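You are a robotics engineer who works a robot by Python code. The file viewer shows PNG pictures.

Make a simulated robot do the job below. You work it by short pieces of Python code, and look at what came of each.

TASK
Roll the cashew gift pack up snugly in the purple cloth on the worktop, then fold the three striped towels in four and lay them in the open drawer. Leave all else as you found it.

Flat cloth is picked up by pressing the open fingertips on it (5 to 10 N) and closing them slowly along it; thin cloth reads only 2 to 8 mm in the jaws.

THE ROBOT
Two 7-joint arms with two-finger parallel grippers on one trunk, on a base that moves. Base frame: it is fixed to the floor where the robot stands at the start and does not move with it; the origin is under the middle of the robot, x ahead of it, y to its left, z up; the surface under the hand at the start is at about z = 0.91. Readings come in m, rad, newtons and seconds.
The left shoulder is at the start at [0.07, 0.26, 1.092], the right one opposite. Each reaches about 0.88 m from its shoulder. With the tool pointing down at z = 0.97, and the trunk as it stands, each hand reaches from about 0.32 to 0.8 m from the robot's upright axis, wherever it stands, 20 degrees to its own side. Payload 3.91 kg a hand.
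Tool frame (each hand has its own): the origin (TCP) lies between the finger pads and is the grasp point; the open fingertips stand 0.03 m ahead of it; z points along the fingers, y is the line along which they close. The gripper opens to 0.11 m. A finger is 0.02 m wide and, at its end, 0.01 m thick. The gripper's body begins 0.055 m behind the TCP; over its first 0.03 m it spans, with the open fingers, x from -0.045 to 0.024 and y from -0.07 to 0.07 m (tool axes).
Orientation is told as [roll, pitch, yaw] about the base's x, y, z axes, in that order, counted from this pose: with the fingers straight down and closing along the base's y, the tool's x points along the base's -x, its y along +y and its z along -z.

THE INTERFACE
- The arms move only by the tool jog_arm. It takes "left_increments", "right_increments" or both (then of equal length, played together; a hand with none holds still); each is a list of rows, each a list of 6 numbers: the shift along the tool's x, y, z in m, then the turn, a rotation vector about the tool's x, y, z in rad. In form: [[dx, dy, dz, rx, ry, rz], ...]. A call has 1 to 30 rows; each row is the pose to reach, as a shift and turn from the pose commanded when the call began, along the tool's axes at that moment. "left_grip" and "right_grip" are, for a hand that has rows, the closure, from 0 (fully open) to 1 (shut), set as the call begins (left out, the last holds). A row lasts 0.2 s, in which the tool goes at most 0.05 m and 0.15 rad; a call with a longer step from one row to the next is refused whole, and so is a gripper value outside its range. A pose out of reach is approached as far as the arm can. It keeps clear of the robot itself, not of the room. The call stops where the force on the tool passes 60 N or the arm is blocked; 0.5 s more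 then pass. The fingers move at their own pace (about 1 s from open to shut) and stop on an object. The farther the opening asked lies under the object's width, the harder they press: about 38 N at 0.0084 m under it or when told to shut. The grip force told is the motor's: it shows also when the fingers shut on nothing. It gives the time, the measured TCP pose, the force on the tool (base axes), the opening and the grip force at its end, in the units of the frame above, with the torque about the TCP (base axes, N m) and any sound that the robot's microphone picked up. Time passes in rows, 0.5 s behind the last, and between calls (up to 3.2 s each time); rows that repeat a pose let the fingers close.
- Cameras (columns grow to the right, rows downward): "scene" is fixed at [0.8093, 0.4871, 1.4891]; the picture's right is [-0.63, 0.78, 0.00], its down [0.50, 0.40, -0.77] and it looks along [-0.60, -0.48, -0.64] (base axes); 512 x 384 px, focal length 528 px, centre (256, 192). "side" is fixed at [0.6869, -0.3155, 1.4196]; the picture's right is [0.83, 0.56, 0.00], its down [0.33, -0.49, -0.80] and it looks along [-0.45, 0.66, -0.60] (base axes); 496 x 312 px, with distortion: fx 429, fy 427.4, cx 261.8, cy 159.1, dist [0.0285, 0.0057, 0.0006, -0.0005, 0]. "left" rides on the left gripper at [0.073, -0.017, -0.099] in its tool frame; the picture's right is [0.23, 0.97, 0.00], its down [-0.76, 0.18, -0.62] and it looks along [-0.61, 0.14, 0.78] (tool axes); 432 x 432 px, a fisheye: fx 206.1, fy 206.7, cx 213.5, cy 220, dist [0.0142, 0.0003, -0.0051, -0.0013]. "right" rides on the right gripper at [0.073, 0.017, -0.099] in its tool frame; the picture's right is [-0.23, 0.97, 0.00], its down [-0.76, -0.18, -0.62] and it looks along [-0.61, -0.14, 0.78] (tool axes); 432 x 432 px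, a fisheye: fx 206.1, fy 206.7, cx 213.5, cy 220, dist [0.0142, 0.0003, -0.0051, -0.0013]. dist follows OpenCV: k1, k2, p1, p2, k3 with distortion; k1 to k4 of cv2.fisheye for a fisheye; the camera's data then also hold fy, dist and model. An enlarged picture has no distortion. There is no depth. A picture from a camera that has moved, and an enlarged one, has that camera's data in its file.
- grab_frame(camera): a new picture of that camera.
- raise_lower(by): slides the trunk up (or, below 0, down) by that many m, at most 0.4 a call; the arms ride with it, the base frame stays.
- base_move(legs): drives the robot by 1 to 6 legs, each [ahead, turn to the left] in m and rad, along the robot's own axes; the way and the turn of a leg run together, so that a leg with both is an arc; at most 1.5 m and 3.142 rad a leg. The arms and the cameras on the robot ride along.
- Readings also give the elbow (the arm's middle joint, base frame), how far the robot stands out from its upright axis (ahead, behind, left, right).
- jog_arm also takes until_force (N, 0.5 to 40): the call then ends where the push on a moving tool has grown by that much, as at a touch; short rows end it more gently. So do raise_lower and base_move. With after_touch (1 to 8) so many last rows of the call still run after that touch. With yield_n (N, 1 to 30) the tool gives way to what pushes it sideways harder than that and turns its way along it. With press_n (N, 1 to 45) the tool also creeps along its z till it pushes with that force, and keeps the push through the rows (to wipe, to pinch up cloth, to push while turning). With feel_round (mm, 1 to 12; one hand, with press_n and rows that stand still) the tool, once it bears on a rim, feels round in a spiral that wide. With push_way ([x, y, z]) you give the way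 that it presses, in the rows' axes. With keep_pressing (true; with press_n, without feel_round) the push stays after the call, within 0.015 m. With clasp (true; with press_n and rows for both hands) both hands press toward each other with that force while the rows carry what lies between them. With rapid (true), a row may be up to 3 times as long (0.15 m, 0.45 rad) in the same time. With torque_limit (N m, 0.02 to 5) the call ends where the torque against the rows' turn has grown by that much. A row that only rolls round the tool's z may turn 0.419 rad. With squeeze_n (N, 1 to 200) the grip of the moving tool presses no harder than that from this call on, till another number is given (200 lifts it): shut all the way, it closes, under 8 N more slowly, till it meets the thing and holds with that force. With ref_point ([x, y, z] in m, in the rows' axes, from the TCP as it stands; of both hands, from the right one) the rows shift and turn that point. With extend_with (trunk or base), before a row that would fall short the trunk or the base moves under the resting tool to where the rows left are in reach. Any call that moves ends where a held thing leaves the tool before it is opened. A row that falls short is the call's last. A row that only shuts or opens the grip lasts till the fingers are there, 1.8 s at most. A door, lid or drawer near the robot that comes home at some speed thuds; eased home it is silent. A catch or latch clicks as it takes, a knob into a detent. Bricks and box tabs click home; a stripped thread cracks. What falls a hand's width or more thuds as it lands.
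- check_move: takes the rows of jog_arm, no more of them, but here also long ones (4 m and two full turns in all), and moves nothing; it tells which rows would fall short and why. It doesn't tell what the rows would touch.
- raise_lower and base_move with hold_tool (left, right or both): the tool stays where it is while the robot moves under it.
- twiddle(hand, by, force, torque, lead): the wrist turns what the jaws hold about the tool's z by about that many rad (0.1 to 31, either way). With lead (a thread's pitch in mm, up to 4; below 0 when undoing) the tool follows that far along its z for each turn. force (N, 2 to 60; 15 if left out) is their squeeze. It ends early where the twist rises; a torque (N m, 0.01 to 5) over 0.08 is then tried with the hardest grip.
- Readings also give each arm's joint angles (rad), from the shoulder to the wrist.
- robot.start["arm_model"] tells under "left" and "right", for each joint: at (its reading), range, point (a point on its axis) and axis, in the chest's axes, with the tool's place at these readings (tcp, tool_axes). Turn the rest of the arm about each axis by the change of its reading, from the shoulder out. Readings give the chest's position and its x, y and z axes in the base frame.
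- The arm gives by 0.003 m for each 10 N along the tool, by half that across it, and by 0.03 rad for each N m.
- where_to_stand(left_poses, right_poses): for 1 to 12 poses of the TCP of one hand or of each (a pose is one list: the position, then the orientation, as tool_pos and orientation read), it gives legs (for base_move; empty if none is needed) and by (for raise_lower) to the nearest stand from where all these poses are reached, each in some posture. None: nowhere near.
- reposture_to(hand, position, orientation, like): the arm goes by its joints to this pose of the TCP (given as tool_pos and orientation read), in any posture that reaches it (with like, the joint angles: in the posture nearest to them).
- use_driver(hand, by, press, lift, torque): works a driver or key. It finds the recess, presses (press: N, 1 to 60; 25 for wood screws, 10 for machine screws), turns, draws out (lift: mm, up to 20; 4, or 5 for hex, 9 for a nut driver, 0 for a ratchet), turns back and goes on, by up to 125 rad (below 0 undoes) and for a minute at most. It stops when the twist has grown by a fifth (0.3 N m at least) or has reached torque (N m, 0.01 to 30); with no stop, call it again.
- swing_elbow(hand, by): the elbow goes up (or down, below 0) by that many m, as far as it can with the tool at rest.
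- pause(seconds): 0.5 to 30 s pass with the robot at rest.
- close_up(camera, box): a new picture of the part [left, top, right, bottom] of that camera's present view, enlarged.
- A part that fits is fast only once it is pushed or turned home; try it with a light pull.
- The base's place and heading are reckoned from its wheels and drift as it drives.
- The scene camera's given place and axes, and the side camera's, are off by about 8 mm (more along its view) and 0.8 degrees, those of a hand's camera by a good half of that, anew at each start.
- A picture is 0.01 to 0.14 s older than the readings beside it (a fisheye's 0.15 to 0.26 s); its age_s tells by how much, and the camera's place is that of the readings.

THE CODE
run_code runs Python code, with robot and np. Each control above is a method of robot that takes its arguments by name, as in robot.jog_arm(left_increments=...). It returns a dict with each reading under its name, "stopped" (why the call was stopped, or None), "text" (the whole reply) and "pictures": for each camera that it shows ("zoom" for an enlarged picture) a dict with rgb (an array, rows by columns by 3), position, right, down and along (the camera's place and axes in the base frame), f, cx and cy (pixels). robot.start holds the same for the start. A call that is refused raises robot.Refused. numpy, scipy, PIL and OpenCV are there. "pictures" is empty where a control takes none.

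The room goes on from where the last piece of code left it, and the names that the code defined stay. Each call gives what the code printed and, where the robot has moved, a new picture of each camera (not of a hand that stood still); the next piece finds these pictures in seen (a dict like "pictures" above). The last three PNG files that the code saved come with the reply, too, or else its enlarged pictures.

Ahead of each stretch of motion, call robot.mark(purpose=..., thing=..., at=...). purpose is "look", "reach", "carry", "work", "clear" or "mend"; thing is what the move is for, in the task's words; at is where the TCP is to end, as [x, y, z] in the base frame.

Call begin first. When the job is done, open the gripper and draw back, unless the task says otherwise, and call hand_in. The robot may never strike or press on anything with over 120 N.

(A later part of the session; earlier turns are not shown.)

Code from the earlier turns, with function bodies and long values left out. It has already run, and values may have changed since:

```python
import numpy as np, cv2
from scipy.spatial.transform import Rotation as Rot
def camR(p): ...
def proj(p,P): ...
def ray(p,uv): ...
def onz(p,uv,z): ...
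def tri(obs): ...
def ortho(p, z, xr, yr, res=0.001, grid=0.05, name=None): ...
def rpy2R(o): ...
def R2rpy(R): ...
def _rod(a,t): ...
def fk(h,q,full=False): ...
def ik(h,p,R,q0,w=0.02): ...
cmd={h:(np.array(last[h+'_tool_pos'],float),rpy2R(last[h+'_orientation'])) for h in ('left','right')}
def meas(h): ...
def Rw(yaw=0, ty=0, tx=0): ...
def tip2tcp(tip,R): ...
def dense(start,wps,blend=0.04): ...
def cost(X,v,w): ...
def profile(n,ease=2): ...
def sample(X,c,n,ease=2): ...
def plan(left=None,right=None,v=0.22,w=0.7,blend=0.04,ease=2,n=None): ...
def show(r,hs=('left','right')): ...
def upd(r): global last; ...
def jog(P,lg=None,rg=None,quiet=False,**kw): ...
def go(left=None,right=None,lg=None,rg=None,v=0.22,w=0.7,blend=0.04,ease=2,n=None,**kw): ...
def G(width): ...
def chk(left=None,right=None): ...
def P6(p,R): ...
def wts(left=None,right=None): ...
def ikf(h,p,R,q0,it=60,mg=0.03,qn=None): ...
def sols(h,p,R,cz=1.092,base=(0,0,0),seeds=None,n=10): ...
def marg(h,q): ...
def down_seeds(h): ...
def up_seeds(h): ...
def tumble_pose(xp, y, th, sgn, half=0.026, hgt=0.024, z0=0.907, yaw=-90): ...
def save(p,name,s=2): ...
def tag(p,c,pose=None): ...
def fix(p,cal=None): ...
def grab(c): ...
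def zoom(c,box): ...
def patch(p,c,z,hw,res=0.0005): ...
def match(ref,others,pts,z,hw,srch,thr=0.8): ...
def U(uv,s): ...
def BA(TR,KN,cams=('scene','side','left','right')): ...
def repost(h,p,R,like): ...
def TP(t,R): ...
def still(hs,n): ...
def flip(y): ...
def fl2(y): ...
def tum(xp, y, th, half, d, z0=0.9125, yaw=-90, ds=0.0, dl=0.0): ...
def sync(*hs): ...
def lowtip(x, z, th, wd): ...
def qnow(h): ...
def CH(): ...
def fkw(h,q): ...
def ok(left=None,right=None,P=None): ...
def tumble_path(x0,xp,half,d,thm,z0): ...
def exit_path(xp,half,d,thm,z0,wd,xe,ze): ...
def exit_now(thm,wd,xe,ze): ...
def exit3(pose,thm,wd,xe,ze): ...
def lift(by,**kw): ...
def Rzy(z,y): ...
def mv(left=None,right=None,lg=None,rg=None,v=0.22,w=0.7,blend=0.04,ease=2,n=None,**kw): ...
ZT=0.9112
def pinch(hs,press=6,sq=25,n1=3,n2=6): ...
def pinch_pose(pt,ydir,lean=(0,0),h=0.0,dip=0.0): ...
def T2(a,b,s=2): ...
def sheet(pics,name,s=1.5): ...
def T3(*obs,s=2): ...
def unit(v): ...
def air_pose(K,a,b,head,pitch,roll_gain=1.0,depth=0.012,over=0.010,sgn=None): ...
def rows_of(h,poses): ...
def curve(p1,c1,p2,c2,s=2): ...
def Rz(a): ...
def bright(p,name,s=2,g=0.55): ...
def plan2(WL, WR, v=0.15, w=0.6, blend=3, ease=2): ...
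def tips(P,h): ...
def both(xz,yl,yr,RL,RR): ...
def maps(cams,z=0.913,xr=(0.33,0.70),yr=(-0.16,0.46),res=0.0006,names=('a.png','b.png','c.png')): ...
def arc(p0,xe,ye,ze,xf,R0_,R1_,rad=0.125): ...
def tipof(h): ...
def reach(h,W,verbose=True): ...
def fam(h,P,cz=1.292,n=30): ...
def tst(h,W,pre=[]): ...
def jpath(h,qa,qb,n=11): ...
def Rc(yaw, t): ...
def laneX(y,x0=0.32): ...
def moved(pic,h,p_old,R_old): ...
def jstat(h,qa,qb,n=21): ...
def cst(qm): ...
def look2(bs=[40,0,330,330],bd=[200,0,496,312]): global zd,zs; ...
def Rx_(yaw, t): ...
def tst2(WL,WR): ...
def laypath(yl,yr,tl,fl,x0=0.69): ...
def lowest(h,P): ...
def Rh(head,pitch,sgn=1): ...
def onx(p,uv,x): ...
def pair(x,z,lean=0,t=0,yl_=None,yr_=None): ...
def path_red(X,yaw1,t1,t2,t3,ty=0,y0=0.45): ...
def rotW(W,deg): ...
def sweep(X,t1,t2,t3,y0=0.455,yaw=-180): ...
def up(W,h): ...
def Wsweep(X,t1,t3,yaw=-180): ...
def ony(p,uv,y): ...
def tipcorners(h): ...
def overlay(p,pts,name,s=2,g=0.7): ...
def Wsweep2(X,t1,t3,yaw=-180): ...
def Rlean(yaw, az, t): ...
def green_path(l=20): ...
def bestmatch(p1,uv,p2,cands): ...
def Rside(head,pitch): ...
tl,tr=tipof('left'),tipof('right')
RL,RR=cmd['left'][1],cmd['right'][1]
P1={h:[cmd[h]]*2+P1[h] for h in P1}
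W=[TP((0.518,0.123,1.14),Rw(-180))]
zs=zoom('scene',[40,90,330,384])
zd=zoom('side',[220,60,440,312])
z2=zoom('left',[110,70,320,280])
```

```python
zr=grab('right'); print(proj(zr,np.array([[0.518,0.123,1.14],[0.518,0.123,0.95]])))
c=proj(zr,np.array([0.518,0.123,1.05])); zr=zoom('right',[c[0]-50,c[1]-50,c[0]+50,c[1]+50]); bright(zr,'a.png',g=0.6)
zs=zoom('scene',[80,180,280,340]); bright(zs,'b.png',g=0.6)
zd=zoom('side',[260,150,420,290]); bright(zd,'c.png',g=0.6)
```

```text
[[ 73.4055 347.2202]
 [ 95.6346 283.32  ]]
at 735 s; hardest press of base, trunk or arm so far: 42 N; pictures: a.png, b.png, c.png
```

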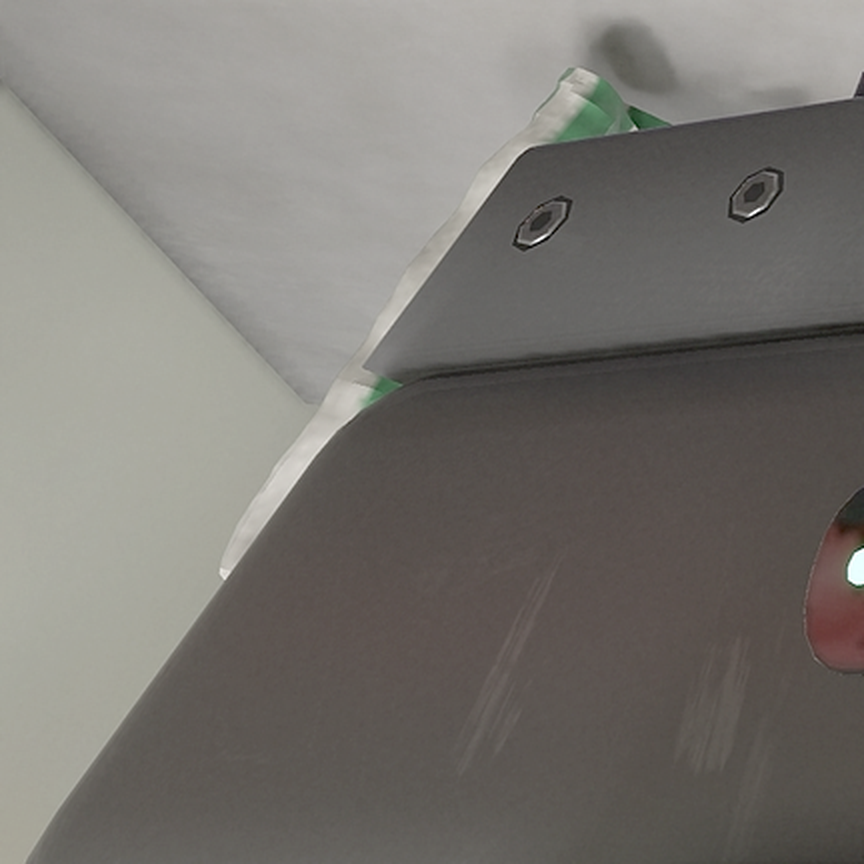

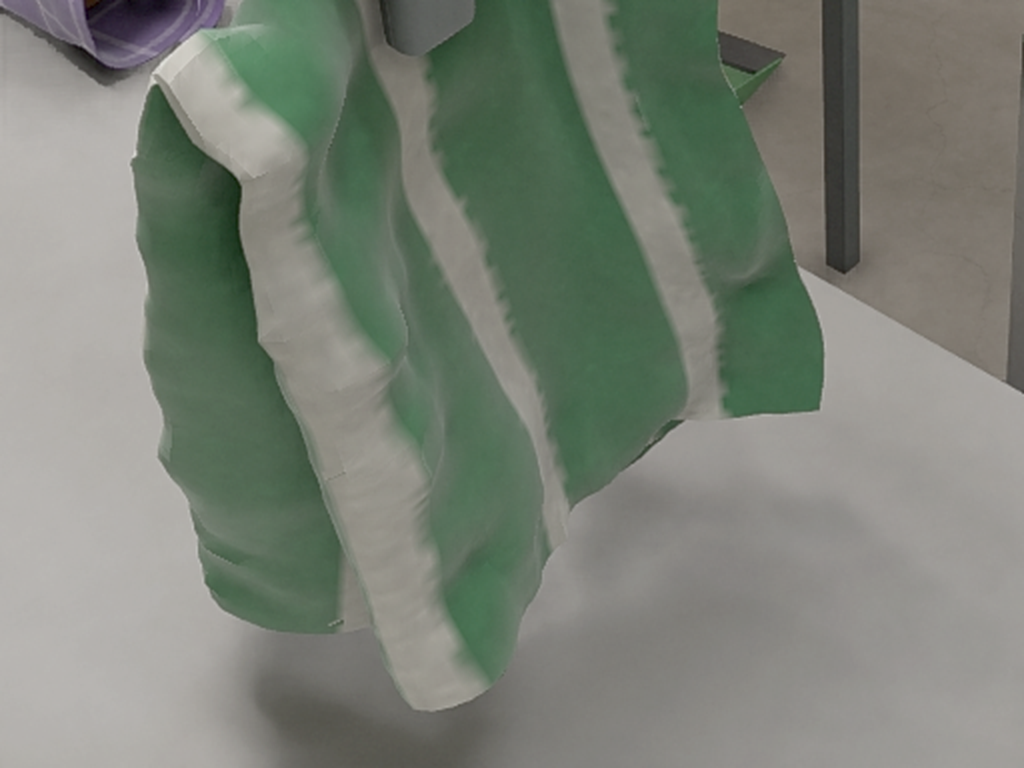

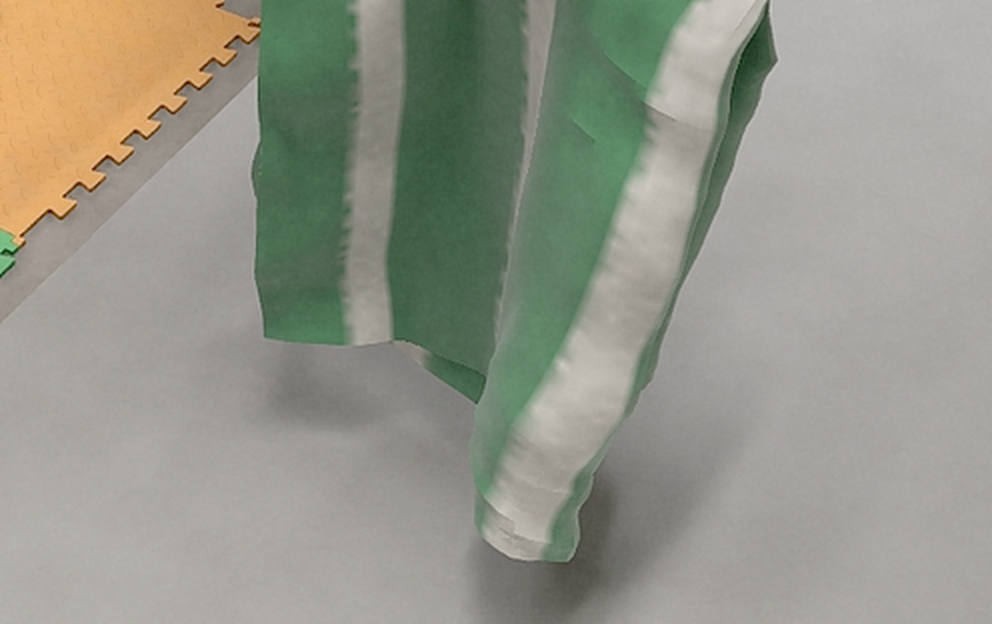

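```python
A=T3((zd,(525,555)),(zr,(578,70)))
print(proj(zs,A)*2)
B=T3((zs,(420,708)),(z2,(400,183)))
for z in (0.955,0.965,0.975):
    print(z,'-y hem corner',onz(zd,U((265,337),2),z),' +y hem corner',onz(zs,U((820,410),2),z),'-y stripe',onz(zd,U((370,342),2),z),'+y stripe',onz(zs,U((705,418),2),z),'+y s2',onz(zs,U((560,530),2),z))
```

```text
[0.5705 0.0651 0.9524] [0.0016 0.0016]
[202.8594 542.9391]
[0.575  0.1489 0.9518] [0.0049 0.0049]
0.955 -y hem corner [0.4581 0.0979 0.955 ]  +y hem corner [0.428  0.1683 0.955 ] -y stripe [0.4884 0.1162 0.955 ] +y stripe [0.4511 0.1443 0.955 ] +y s2 [0.507  0.1404 0.955 ]
0.965 -y hem corner [0.463  0.0891 0.965 ]  +y hem corner [0.4349 0.1742 0.965 ] -y stripe [0.4926 0.107  0.965 ] +y stripe [0.4576 0.1506 0.965 ] +y s2 [0.5125 0.1468 0.965 ]
0.975 -y hem corner [0.4678 0.0804 0.975 ]  +y hem corner [0.4418 0.1801 0.975 ] -y stripe [0.4968 0.0979 0.975 ] +y stripe [0.4641 0.1569 0.975 ] +y s2 [0.518  0.1532 0.975 ]
at 735 s; hardest press of base, trunk or arm so far: 42 N; pictures: none, as the robot has not moved
```

```python
X=0.247
Wg=Wsweep2(X,20,22)
Wg[-3]=TP([X,0.695,0.872],Rw(-180,0,-22)); Wg[-2]=TP([X,0.735,0.836],Rw(-180,0,-22)); Wg[-1]=TP([X,0.750,0.814],Rw(-180,0,-22))
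robot.mark(purpose='carry',thing='green striped towel',at=list(map(float,Wg[-1][0])))
r=robot.base_move(legs=[[0,float(np.radians(13))]]); upd(r); sync(); show(r)
print(r['text'][-400:])
P=plan(left=Wg,v=0.16,w=0.6,blend=0.03)
print(ok(P=P))
r=mv(left=Wg[:4],v=0.16,w=0.6,blend=0.03); print('lean' in r['text'])
zd=zoom('side',[170,10,370,150]); bright(zd,'c.png',g=0.7)
z2=grab('left'); bright(z2,'a.png',g=0.6)
```

```text
left [0.4807 0.2339 1.1663] [   0.    -0.4 -167.6] F [0.7, 0.1, -0.8] w 0.0041 g 38.1 q [2.149, 0.239, -2.016, 1.724, -1.196, 0.515, -0.122]
right [ 0.4225 -0.243   1.1297] [  0.1  -0.1 137.6] F [0.0, -0.1, 0.0] w 0.024 g 0.0 q [2.337, 0.916, -2.155, 2.48, -1.253, 0.314, 0.873]
t 736.4 stopped None
oint angles: [2.337, 0.916, -2.155, 2.48, -1.253, 0.314, 0.873]
right_elbow: [0.377, -0.473, 1.452]
trunk travel left (down, up): [-0.801, 0.139]
robot x, y, heading: [-0.0, -0.0021, 0.221]
stands out: [0.62, 0.28, 0.39, 0.62]
chest position: [0.0004, 0.0012, 1.2909]
chest axes: [[0.975, 0.222, -0.0002], [-0.222, 0.975, -0.0009], [0.0, 0.0009, 1.0]]
hardest press of base, trunk or arm so far: 42 N
True
left [0.2469 0.47   0.9935] [ 19.9  -0.1 180. ] F [1.0, -0.3, 0.4] w 0.0041 g 38.3 q [1.906, 1.347, -2.166, 2.175, -1.121, 0.204, -0.99]
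t 740.5 stopped None
False
at 741 s; hardest press of base, trunk or arm so far: 42 N; pictures: scene, right, left, side, c.png, a.png
```

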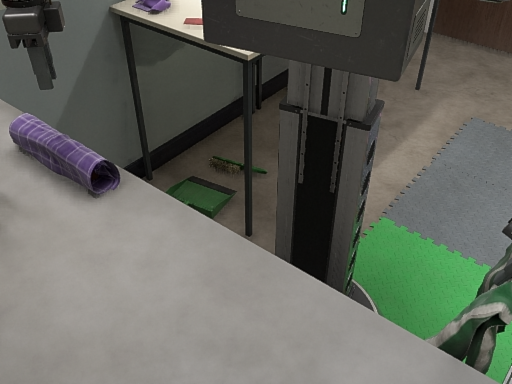

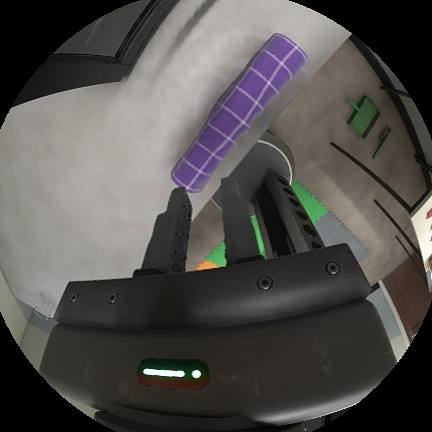

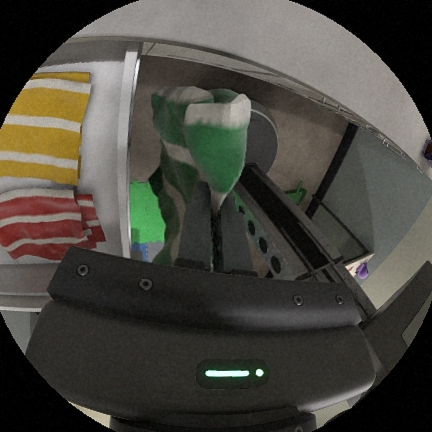

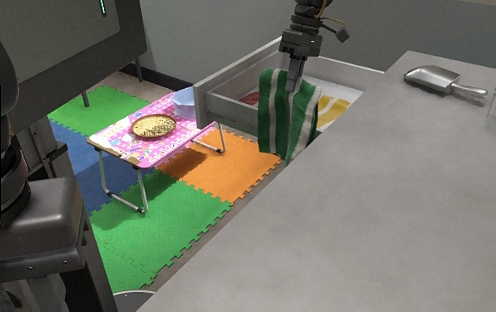

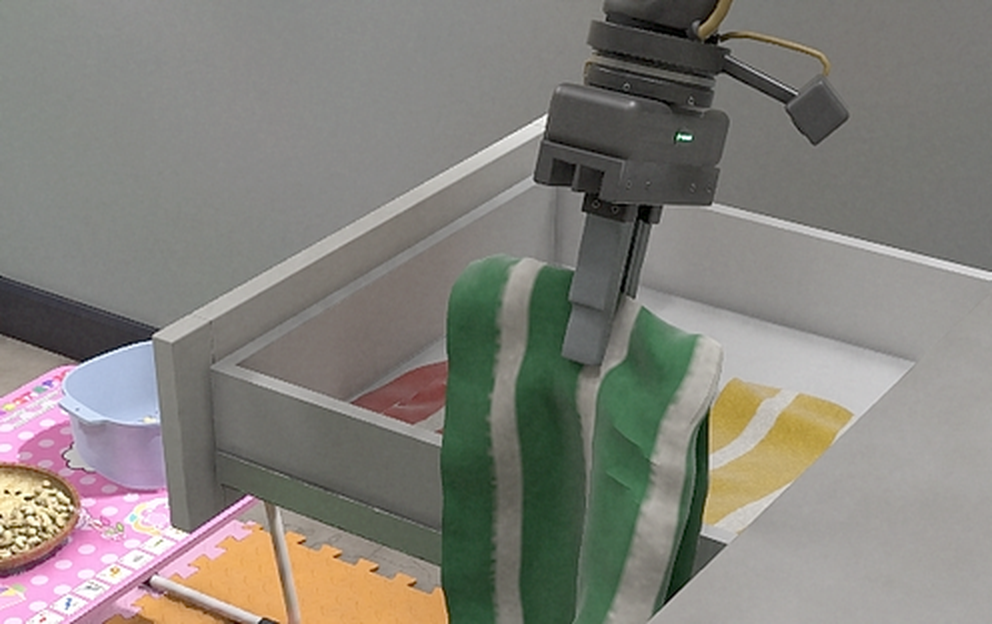

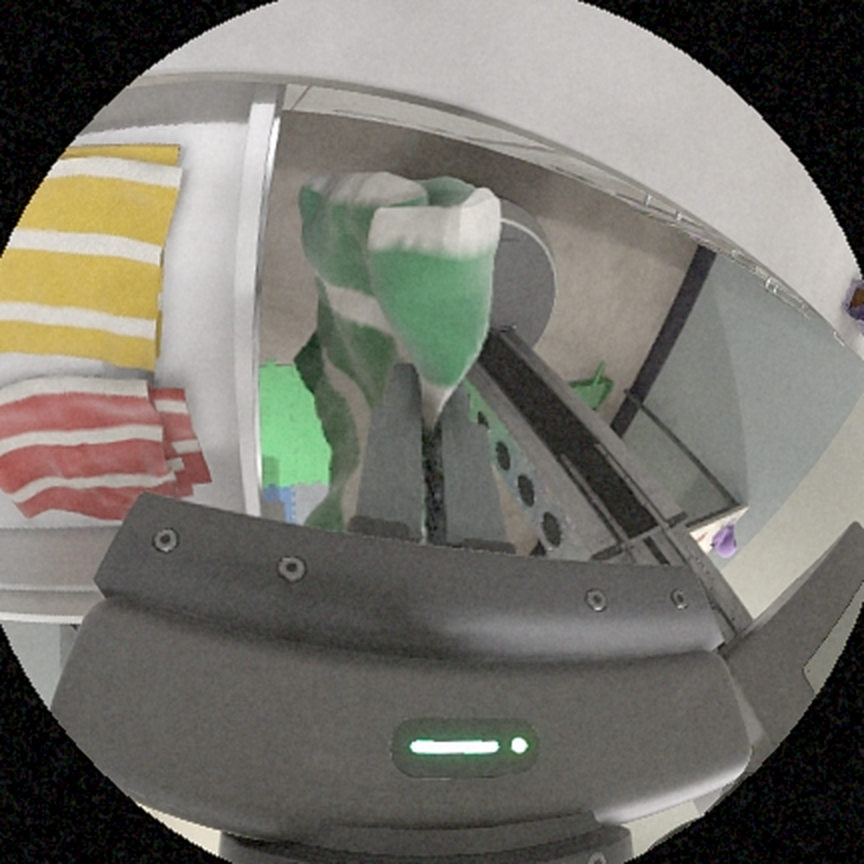

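```python
robot.mark(purpose='carry',thing='green striped towel',at=list(map(float,Wg[-1][0])))
r=mv(left=Wg[4:],v=0.10,w=0.6,blend=0.03); print('lean' in r['text'])
zd=zoom('side',[200,30,380,160]); bright(zd,'c.png',g=0.7)
z2=grab('left'); bright(z2,'a.png',g=0.6)
ortho(z2,0.785,(0.0,0.40),(0.50,0.96),0.0005,grid=0.05,name='b.png')
```

```text
left [0.2473 0.761  0.8421] [ 21.8   0.2 179.9] F [1.2, -0.5, 0.1] w 0.0041 g 37.8 q [1.187, 0.902, -2.426, 0.384, -0.785, 1.204, -1.895]
t 745.4 stopped None
False
at 746 s; hardest press of base, trunk or arm so far: 42 N; pictures: scene, left, side, c.png, a.png, b.png
```

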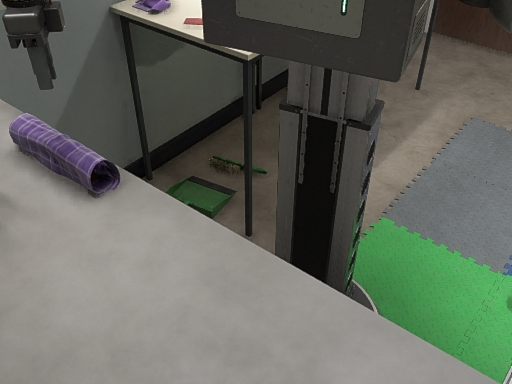

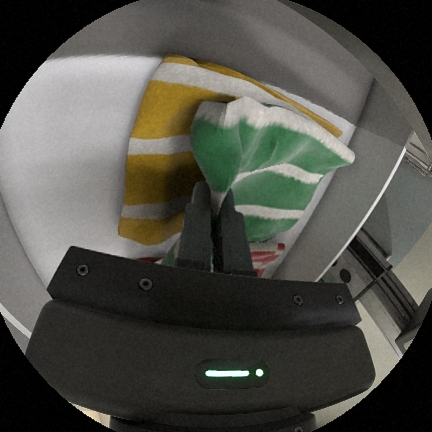

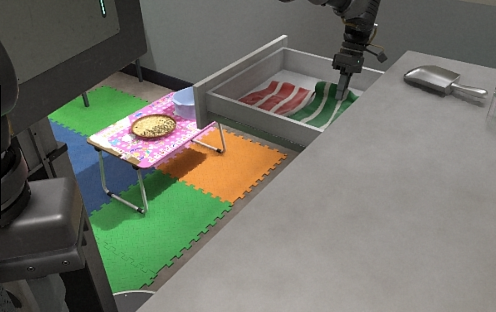

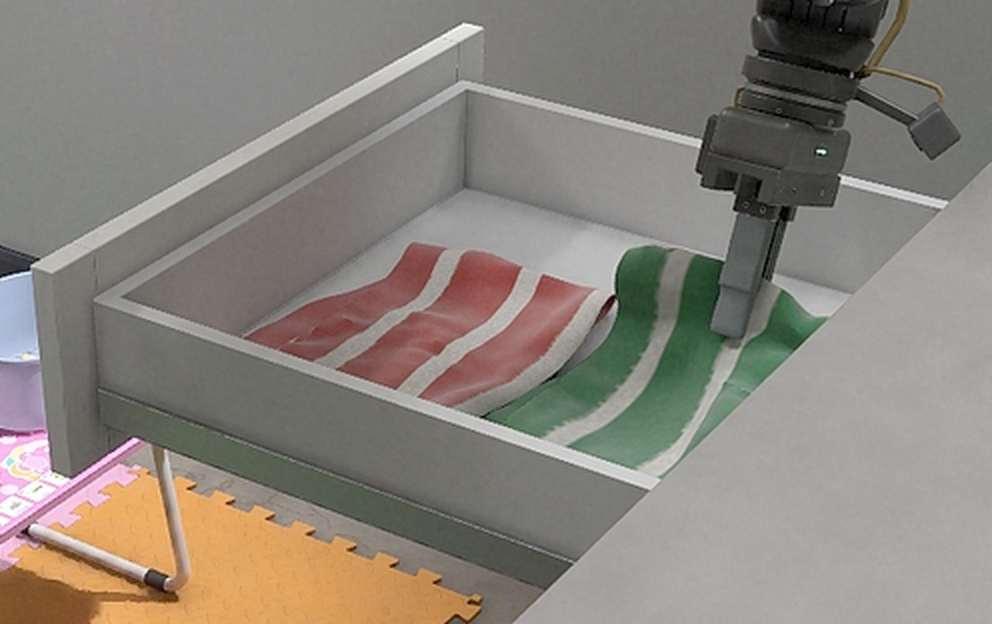

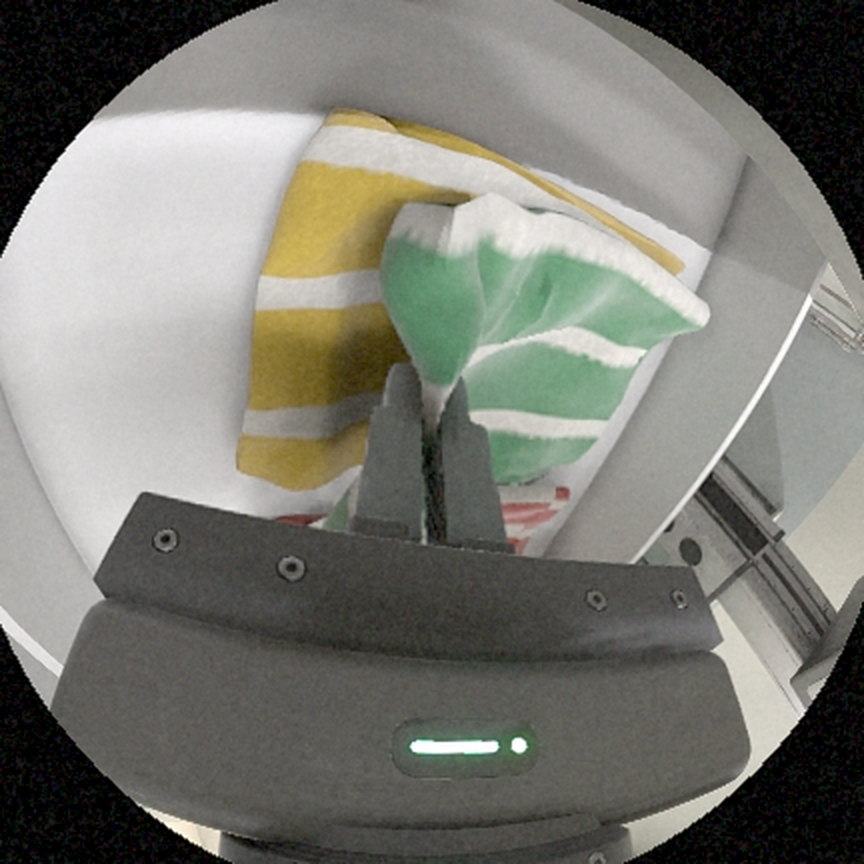

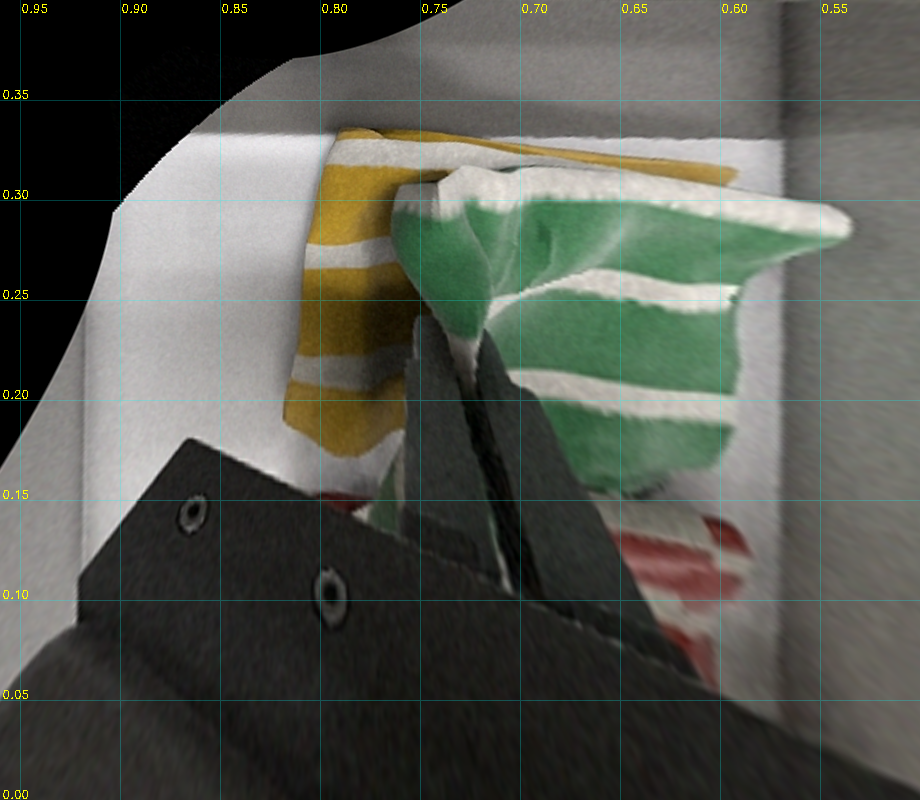

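```python
t=tipof('left'); R_=cmd['left'][1]
W=[TP(t+[0,0.012,0.012],R_),TP(t+[0,0.028,0.06],R_),TP((0.235,0.755,0.94),Rw(-180,0,-14)),TP((0.21,0.72,1.0),Rw(-180,0,-8))]
P=plan(left=W,v=0.10,w=0.6,blend=0.02); P['left']=[cmd['left']]*2+P['left']
if ok(P=P):
    robot.mark(purpose='clear',thing='green striped towel',at=list(map(float,W[-1][0])))
    r=jog(P,lg=G(0.035)); print('lean' in r['text'])
    zd=zoom('side',[200,30,380,160]); bright(zd,'c.png',g=0.7)
    z2=grab('left'); bright(z2,'a.png',g=0.6)
    ortho(z2,0.785,(-0.08,0.40),(0.50,0.96),0.0005,grid=0.05,name='b.png')
```

```text
left hand would fall short: row 6, 7 (row 6: joint 3 at its end (1 is at the shoulder); short by 0.015 m and 0.0 rad; another posture of the arm reaches the last pose; with extend_with the robot looks for a place from which the rows are in reach)
at 749 s; hardest press of base, trunk or arm so far: 42 N; pictures: scene, side
```

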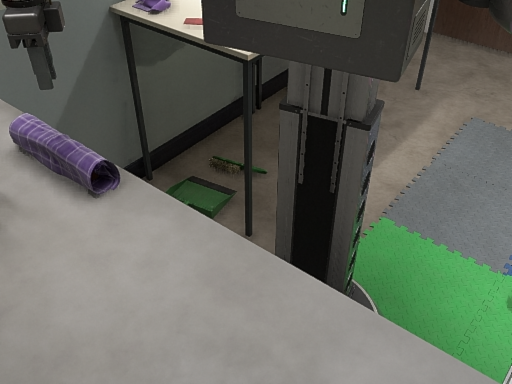

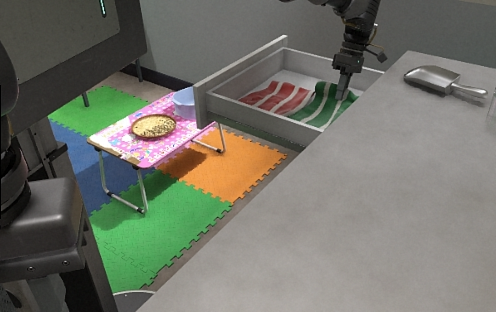

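```python
for a,b,tx in ((0.012,0.028,-22),(0.012,0.028,-15),(0.012,0.028,-10),(0.01,0.02,-18),(0.008,0.015,-22)):
    W=[TP(t+[0,a,0.012],Rw(-180,0,(tx-22)/2)),TP(t+[0,b,0.06],Rw(-180,0,tx)),TP((0.235,0.745,0.94),Rw(-180,0,-10)),TP((0.21,0.71,1.0),Rw(-180,0,-8))]
    P=plan(left=W,v=0.10,w=0.6,blend=0.02); print(a,b,tx,tst('left',P['left']))
```

```text
0.012 0.028 -22 row 4 (row 4: joint 3 at its end (1 is at the shoulder); short by 0.017 m and 0.0 rad
0.012 0.028 -15 OK
0.012 0.028 -10 OK
0.01 0.02 -18 OK
0.008 0.015 -22 OK
at 749 s; hardest press of base, trunk or arm so far: 42 N; pictures: scene, side
```

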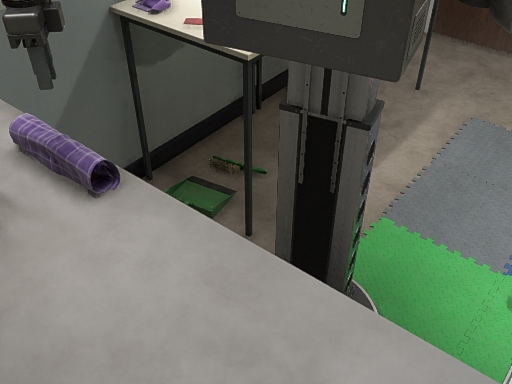

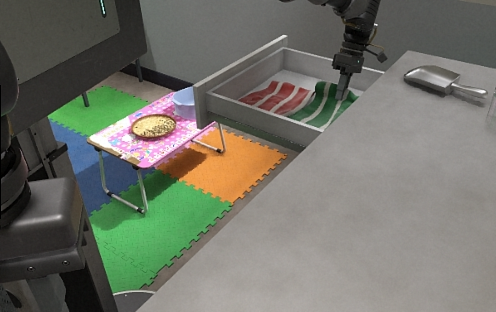

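```python
W=[TP(t+[0,0.014,0.010],Rw(-180,0,-18)),TP(t+[0,0.030,0.055],Rw(-180,0,-13)),TP((0.235,0.75,0.94),Rw(-180,0,-8)),TP((0.20,0.70,1.0),Rw(-180,0,-3))]
P=plan(left=W,v=0.10,w=0.6,blend=0.02); P['left']=[cmd['left']]*2+P['left']
if ok(P=P):
    robot.mark(purpose='clear',thing='green striped towel',at=list(map(float,W[-1][0])))
    r=jog(P,lg=G(0.035)); print('lean' in r['text'])
    zd=zoom('side',[200,30,380,160]); bright(zd,'c.png',g=0.7)
    z2=grab('left'); bright(z2,'a.png',g=0.6)
    ortho(z2,0.785,(-0.08,0.40),(0.50,0.96),0.0005,grid=0.05,name='b.png')
```

```text
left hand would fall short: row 16 (row 16: joint 3, 5 at its end (1 is at the shoulder); short by 0.008 m and 0.0 rad; another posture of the arm reaches the last pose; with extend_with the robot looks for a place from which the rows are in reach)
at 749 s; hardest press of base, trunk or arm so far: 42 N; pictures: scene, side
```

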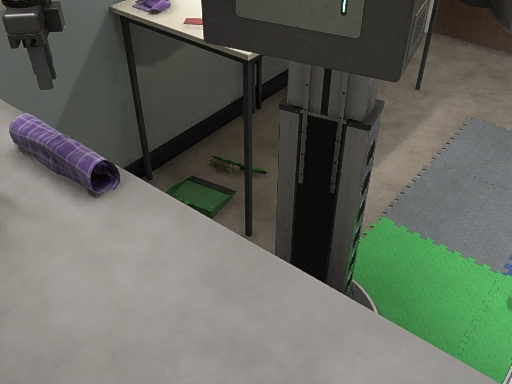

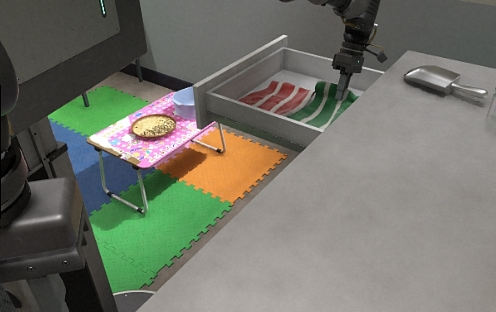

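```python
W=[TP(t+[0,0.014,0.010],Rw(-180,0,-18)),TP(t+[0,0.028,0.055],Rw(-180,0,-14)),TP((0.24,0.745,0.94),Rw(-180,0,-10)),TP((0.225,0.70,0.99),Rw(-180,0,-8))]
P=plan(left=W,v=0.10,w=0.6,blend=0.02); P['left']=[cmd['left']]*2+P['left']
if ok(P=P):
    robot.mark(purpose='clear',thing='green striped towel',at=list(map(float,W[-1][0])))
    r=jog(P,lg=G(0.035)); print('lean' in r['text'])
    zd=zoom('side',[200,30,380,160]); bright(zd,'c.png',g=0.7)
    z2=grab('left'); bright(z2,'a.png',g=0.6)
    ortho(z2,0.785,(-0.08,0.40),(0.50,0.96),0.0005,grid=0.05,name='b.png')
```

```text
left [0.2248 0.7034 1.0199] [   8.     0.  -179.9] F [0.5, -0.1, 0.2] w 0.035 g 0.0 q [2.019, 1.421, -2.142, 1.471, -1.478, 0.215, -1.763]
t 753.1 stopped None
False
at 753 s; hardest press of base, trunk or arm so far: 42 N; pictures: scene, left, side, c.png, a.png, b.png
```

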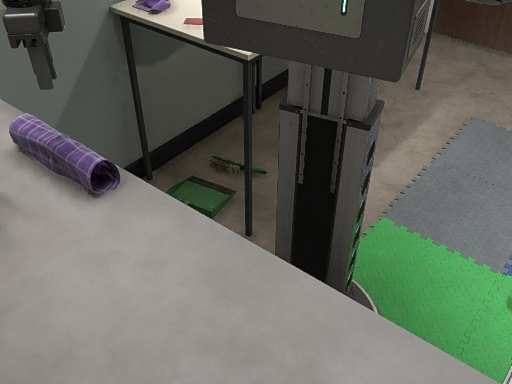

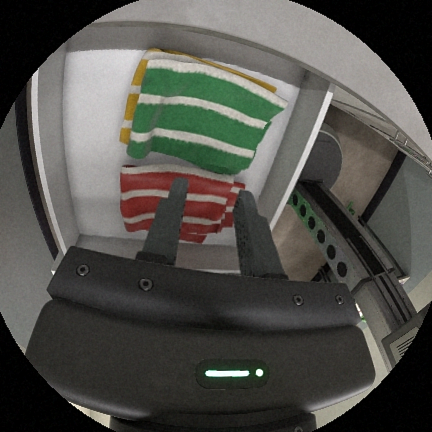

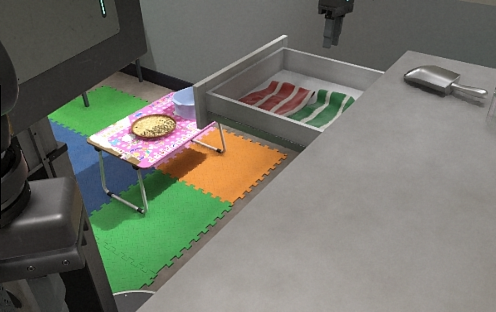

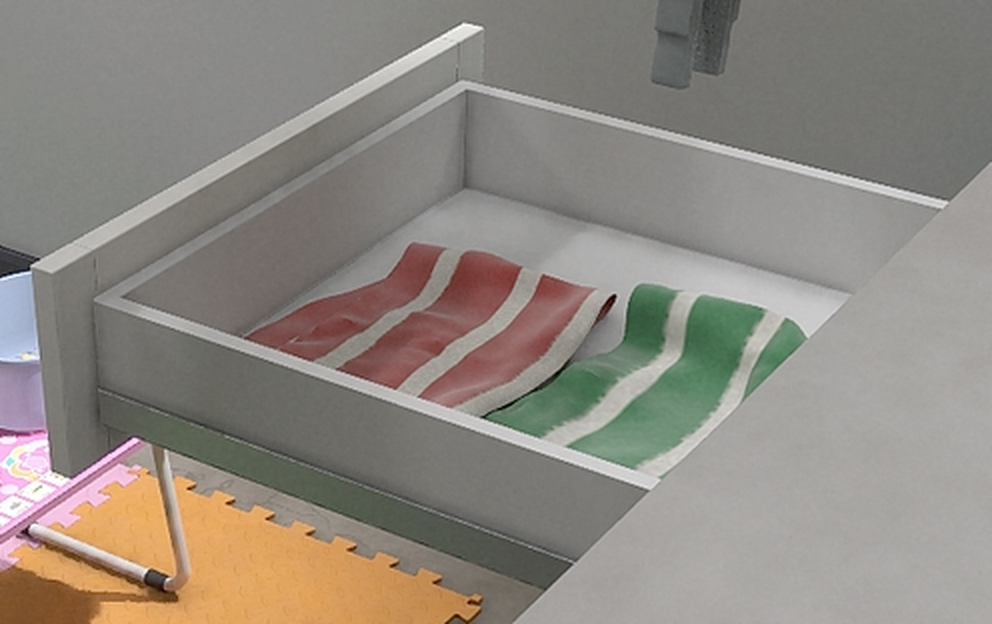

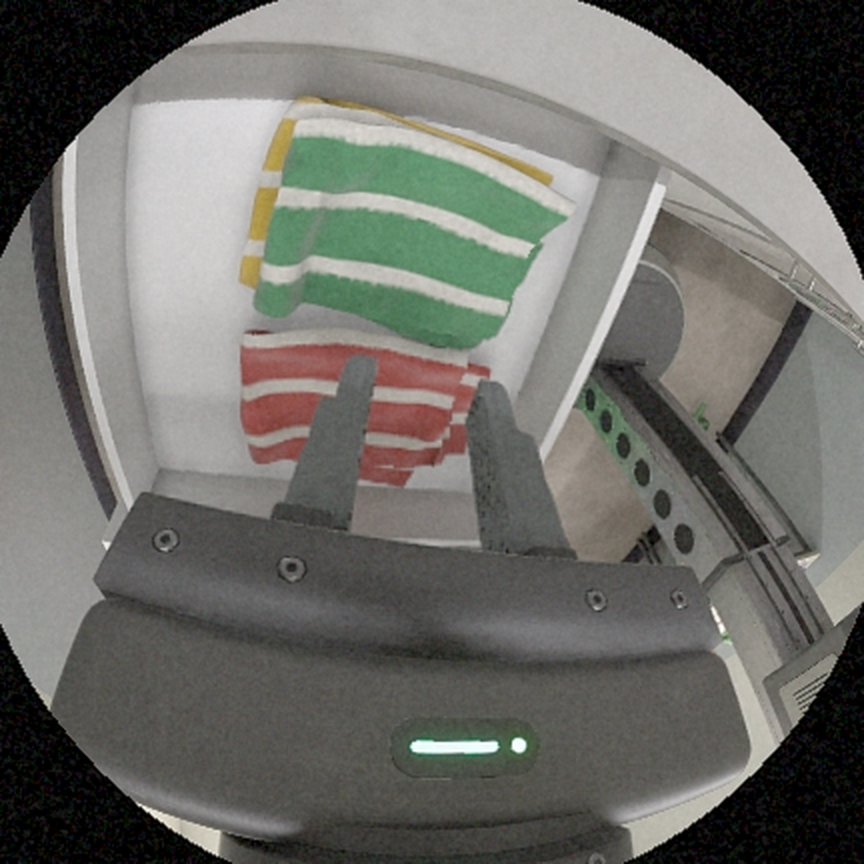

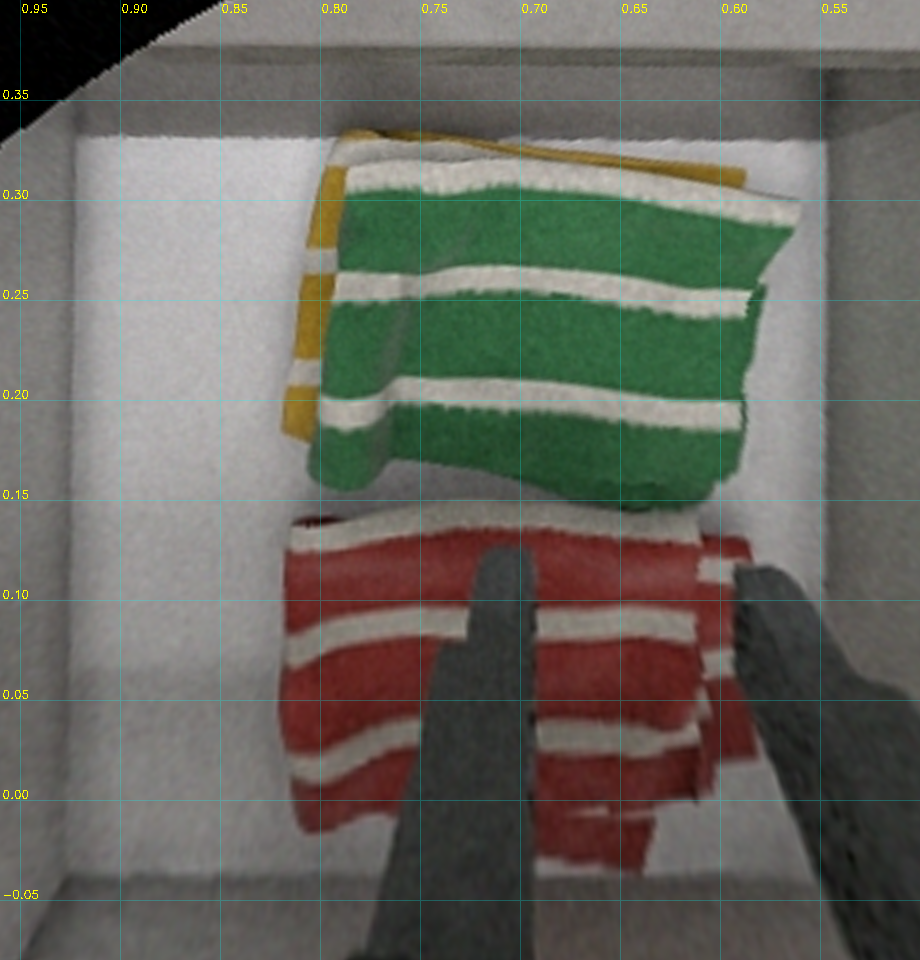

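```python
z1=zoom('left',[190,80,300,190]); bright(z1,'a.png',g=0.6)
z3=zoom('left',[160,160,260,260]); bright(z3,'b.png',g=0.6)
z4=zoom('left',[105,35,255,185]); bright(z4,'c.png',g=0.6)
```

```text
at 753 s; hardest press of base, trunk or arm so far: 42 N; pictures: a.png, b.png, c.png
```

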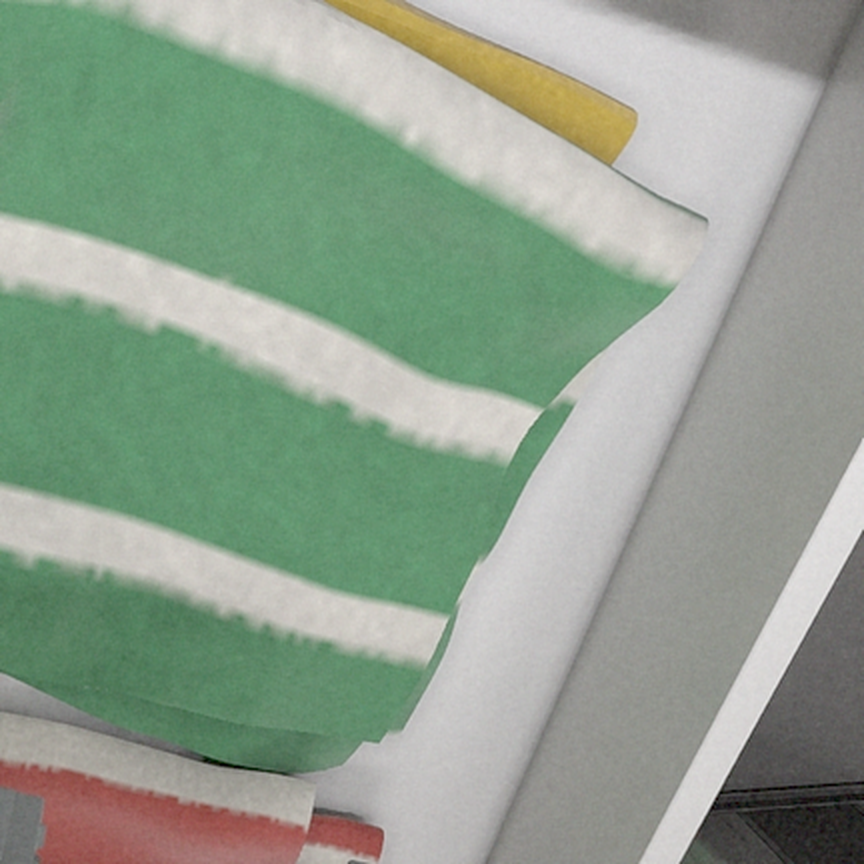

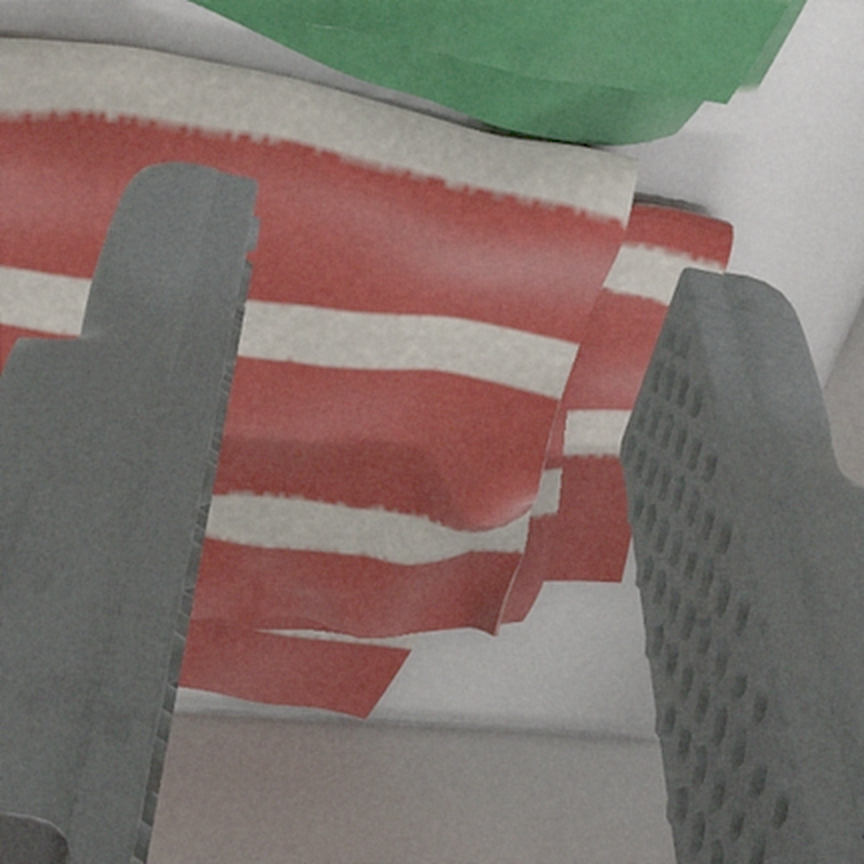

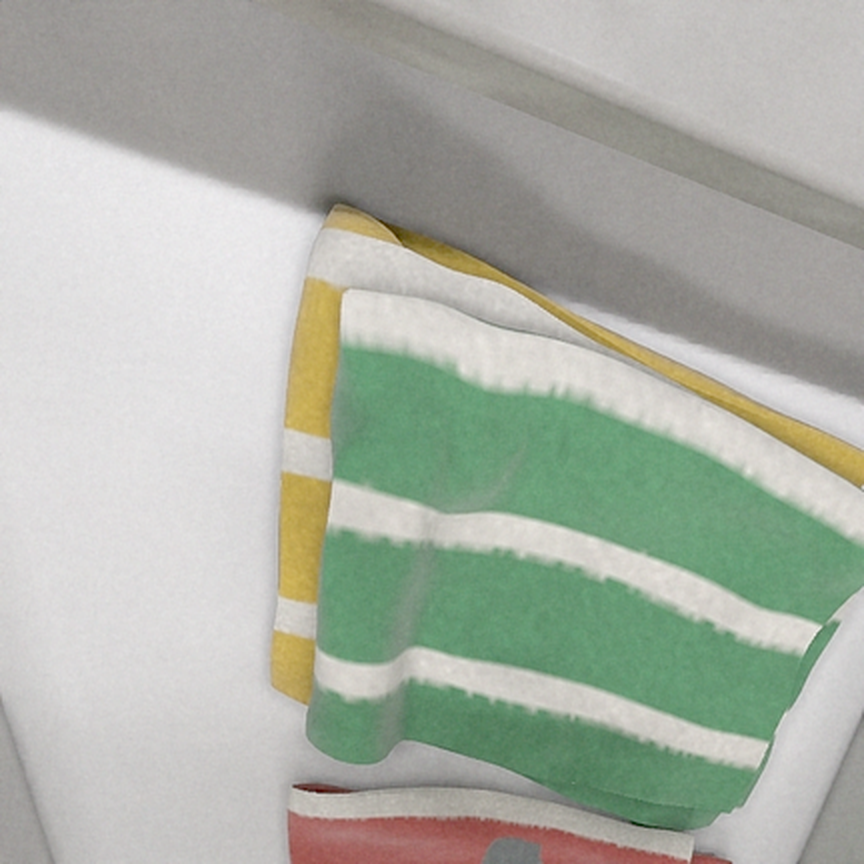

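```python
Kr=onz(z3,U((622,581),2),0.768); K2=onz(z3,U((522,621),2),0.773); K2b=onz(z3,U((560,470),2),0.773); K3b=onz(z3,U((732,232),2),0.77); K4=onz(z3,U((368,717),2),0.767); K4b=onz(z3,U((411,651),2),0.767); K3c=onz(z3,U((545,581),2),0.768)
print(Kr,K3c,K3b,K2,K2b,K4,K4b)
def pull(yaw):
    return [TP((0.03,0.585,0.90),Rw(yaw)),TP((0.03,0.585,0.77),Rw(yaw)),TP((0.03,0.58,0.92),Rw(yaw)),TP((0.05,0.56,1.10),Rw(yaw-15)),TP((0.12,0.54,1.28),Rw(yaw-45)),TP((0.26,0.50,1.44),Rw(yaw-75,0,0))]
for a in (0,8,15,22,30):
    c0=Rot.from_euler('z',a,degrees=True).apply(tipof('left'))
    W=[TP(c0*0.67+np.array([0.03,0.585,0.90])*0.33,Rw(-90+a)),TP(c0*0.33+np.array([0.03,0.585,0.90])*0.67,Rw(0+a))]+pull(90)
    print(a,tst('left',rotW(W,-a)))
```

```text
[0.005  0.5707 0.768 ] [0.0027 0.5929 0.768 ] [0.1195 0.577  0.77  ] [-0.0084  0.5977  0.773 ] [0.0458 0.601  0.773 ] [-0.0567  0.6321  0.767 ] [-0.0286  0.6249  0.767 ]
0 row 1, 2, 3, 5, 6, 7, 8 (row 1: joint 3, 5 at its end (1 is at the shoulder); short by 0.044 m and 0.803 rad
8 row 3, 4, 5, 6, 7, 8 (row 3: joint 5, 7 at its end (1 is at the shoulder); short by 0.009 m and 0.192 rad
15 row 3, 4, 5, 6, 7, 8 (row 3: joint 7 at its end (1 is at the shoulder); short by 0.011 m and 0.244 rad; the last pose is i
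22 row 3, 4, 5, 6, 7, 8 (row 3: joint 7 at its end (1 is at the shoulder); short by 0.014 m and 0.262 rad; the last pose is i
30 row 3, 4, 5, 6, 7, 8 (row 3: joint 7 at its end (1 is at the shoulder); short by 0.018 m and 0.244 rad; the last pose is i
at 753 s; hardest press of base, trunk or arm so far: 42 N; pictures: scene, side
```

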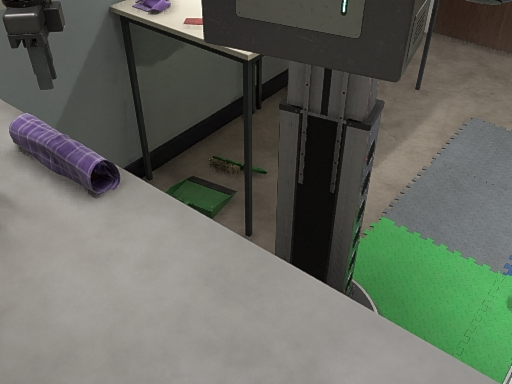

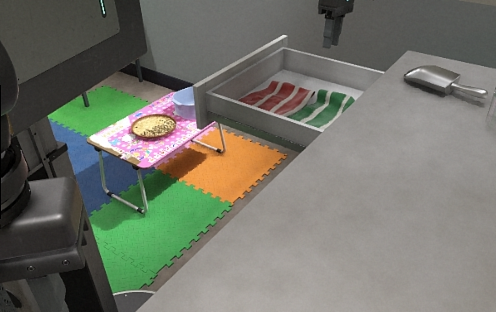

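```python
def pull(yaw):
    return [TP((0.03,0.585,0.90),Rw(yaw)),TP((0.03,0.585,0.77),Rw(yaw)),TP((0.03,0.58,0.92),Rw(yaw)),TP((0.05,0.56,1.10),Rw(yaw)),TP((0.12,0.54,1.28),Rw(yaw-5)),TP((0.26,0.50,1.44),Rw(yaw-20,0,0))]
for yaw in (-264,-255):
  for a in (0,8,15,22,30):
    c0=Rot.from_euler('z',a,degrees=True).apply(tipof('left'))
    W=[TP(c0*0.5+np.array([0.03,0.585,0.90])*0.5,Rw(-220+a/2))]+pull(yaw)
    print(yaw,a,tst('left',rotW(W,-a)))
```

```text
-264 0 row 1, 2, 3, 7 (row 1: joint 3, 5 at its end (1 is at the shoulder); short by 0.079 m and 0.436 rad
-264 8 row 3, 7 (row 3: joint 7 at its end (1 is at the shoulder); short by 0.081 m and 0.0 rad
-264 15 row 5, 6, 7 (row 5: joint 3, 5 at its end (1 is at the shoulder); short by 0.11 m and 0.0 rad; the last pose is in reach w
-264 22 row 7 (row 7: joint 3, 7 at its end (1 is at the shoulder); short by 0.107 m and 0.14 rad; the last pose is in reach with 
-264 30 row 7 (row 7: joint 3, 7 at its end (1 is at the shoulder); short by 0.105 m and 0.122 rad; the last pose is in reach with
-255 0 row 1, 2, 3, 7 (row 1: joint 3, 5 at its end (1 is at the shoulder); short by 0.079 m and 0.436 rad
-255 8 row 7 (row 7: joint 2, 5 at its end (1 is at the shoulder); short by 0.099 m and 0.122 rad
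-255 15 row 5, 6, 7 (row 5: joint 3, 5 at its end (1 is at the shoulder); short by 0.11 m and 0.0 rad; the last pose is in reach w
-255 22 row 7 (row 7: joint 3, 7 at its end (1 is at the shoulder); short by 0.074 m and 0.087 rad; the last pose is in reach with
-255 30 row 7 (row 7: joint 3, 7 at its end (1 is at the shoulder); short by 0.077 m and 0.087 rad; the last pose is in reach with
at 753 s; hardest press of base, trunk or arm so far: 42 N; pictures: scene, side
```

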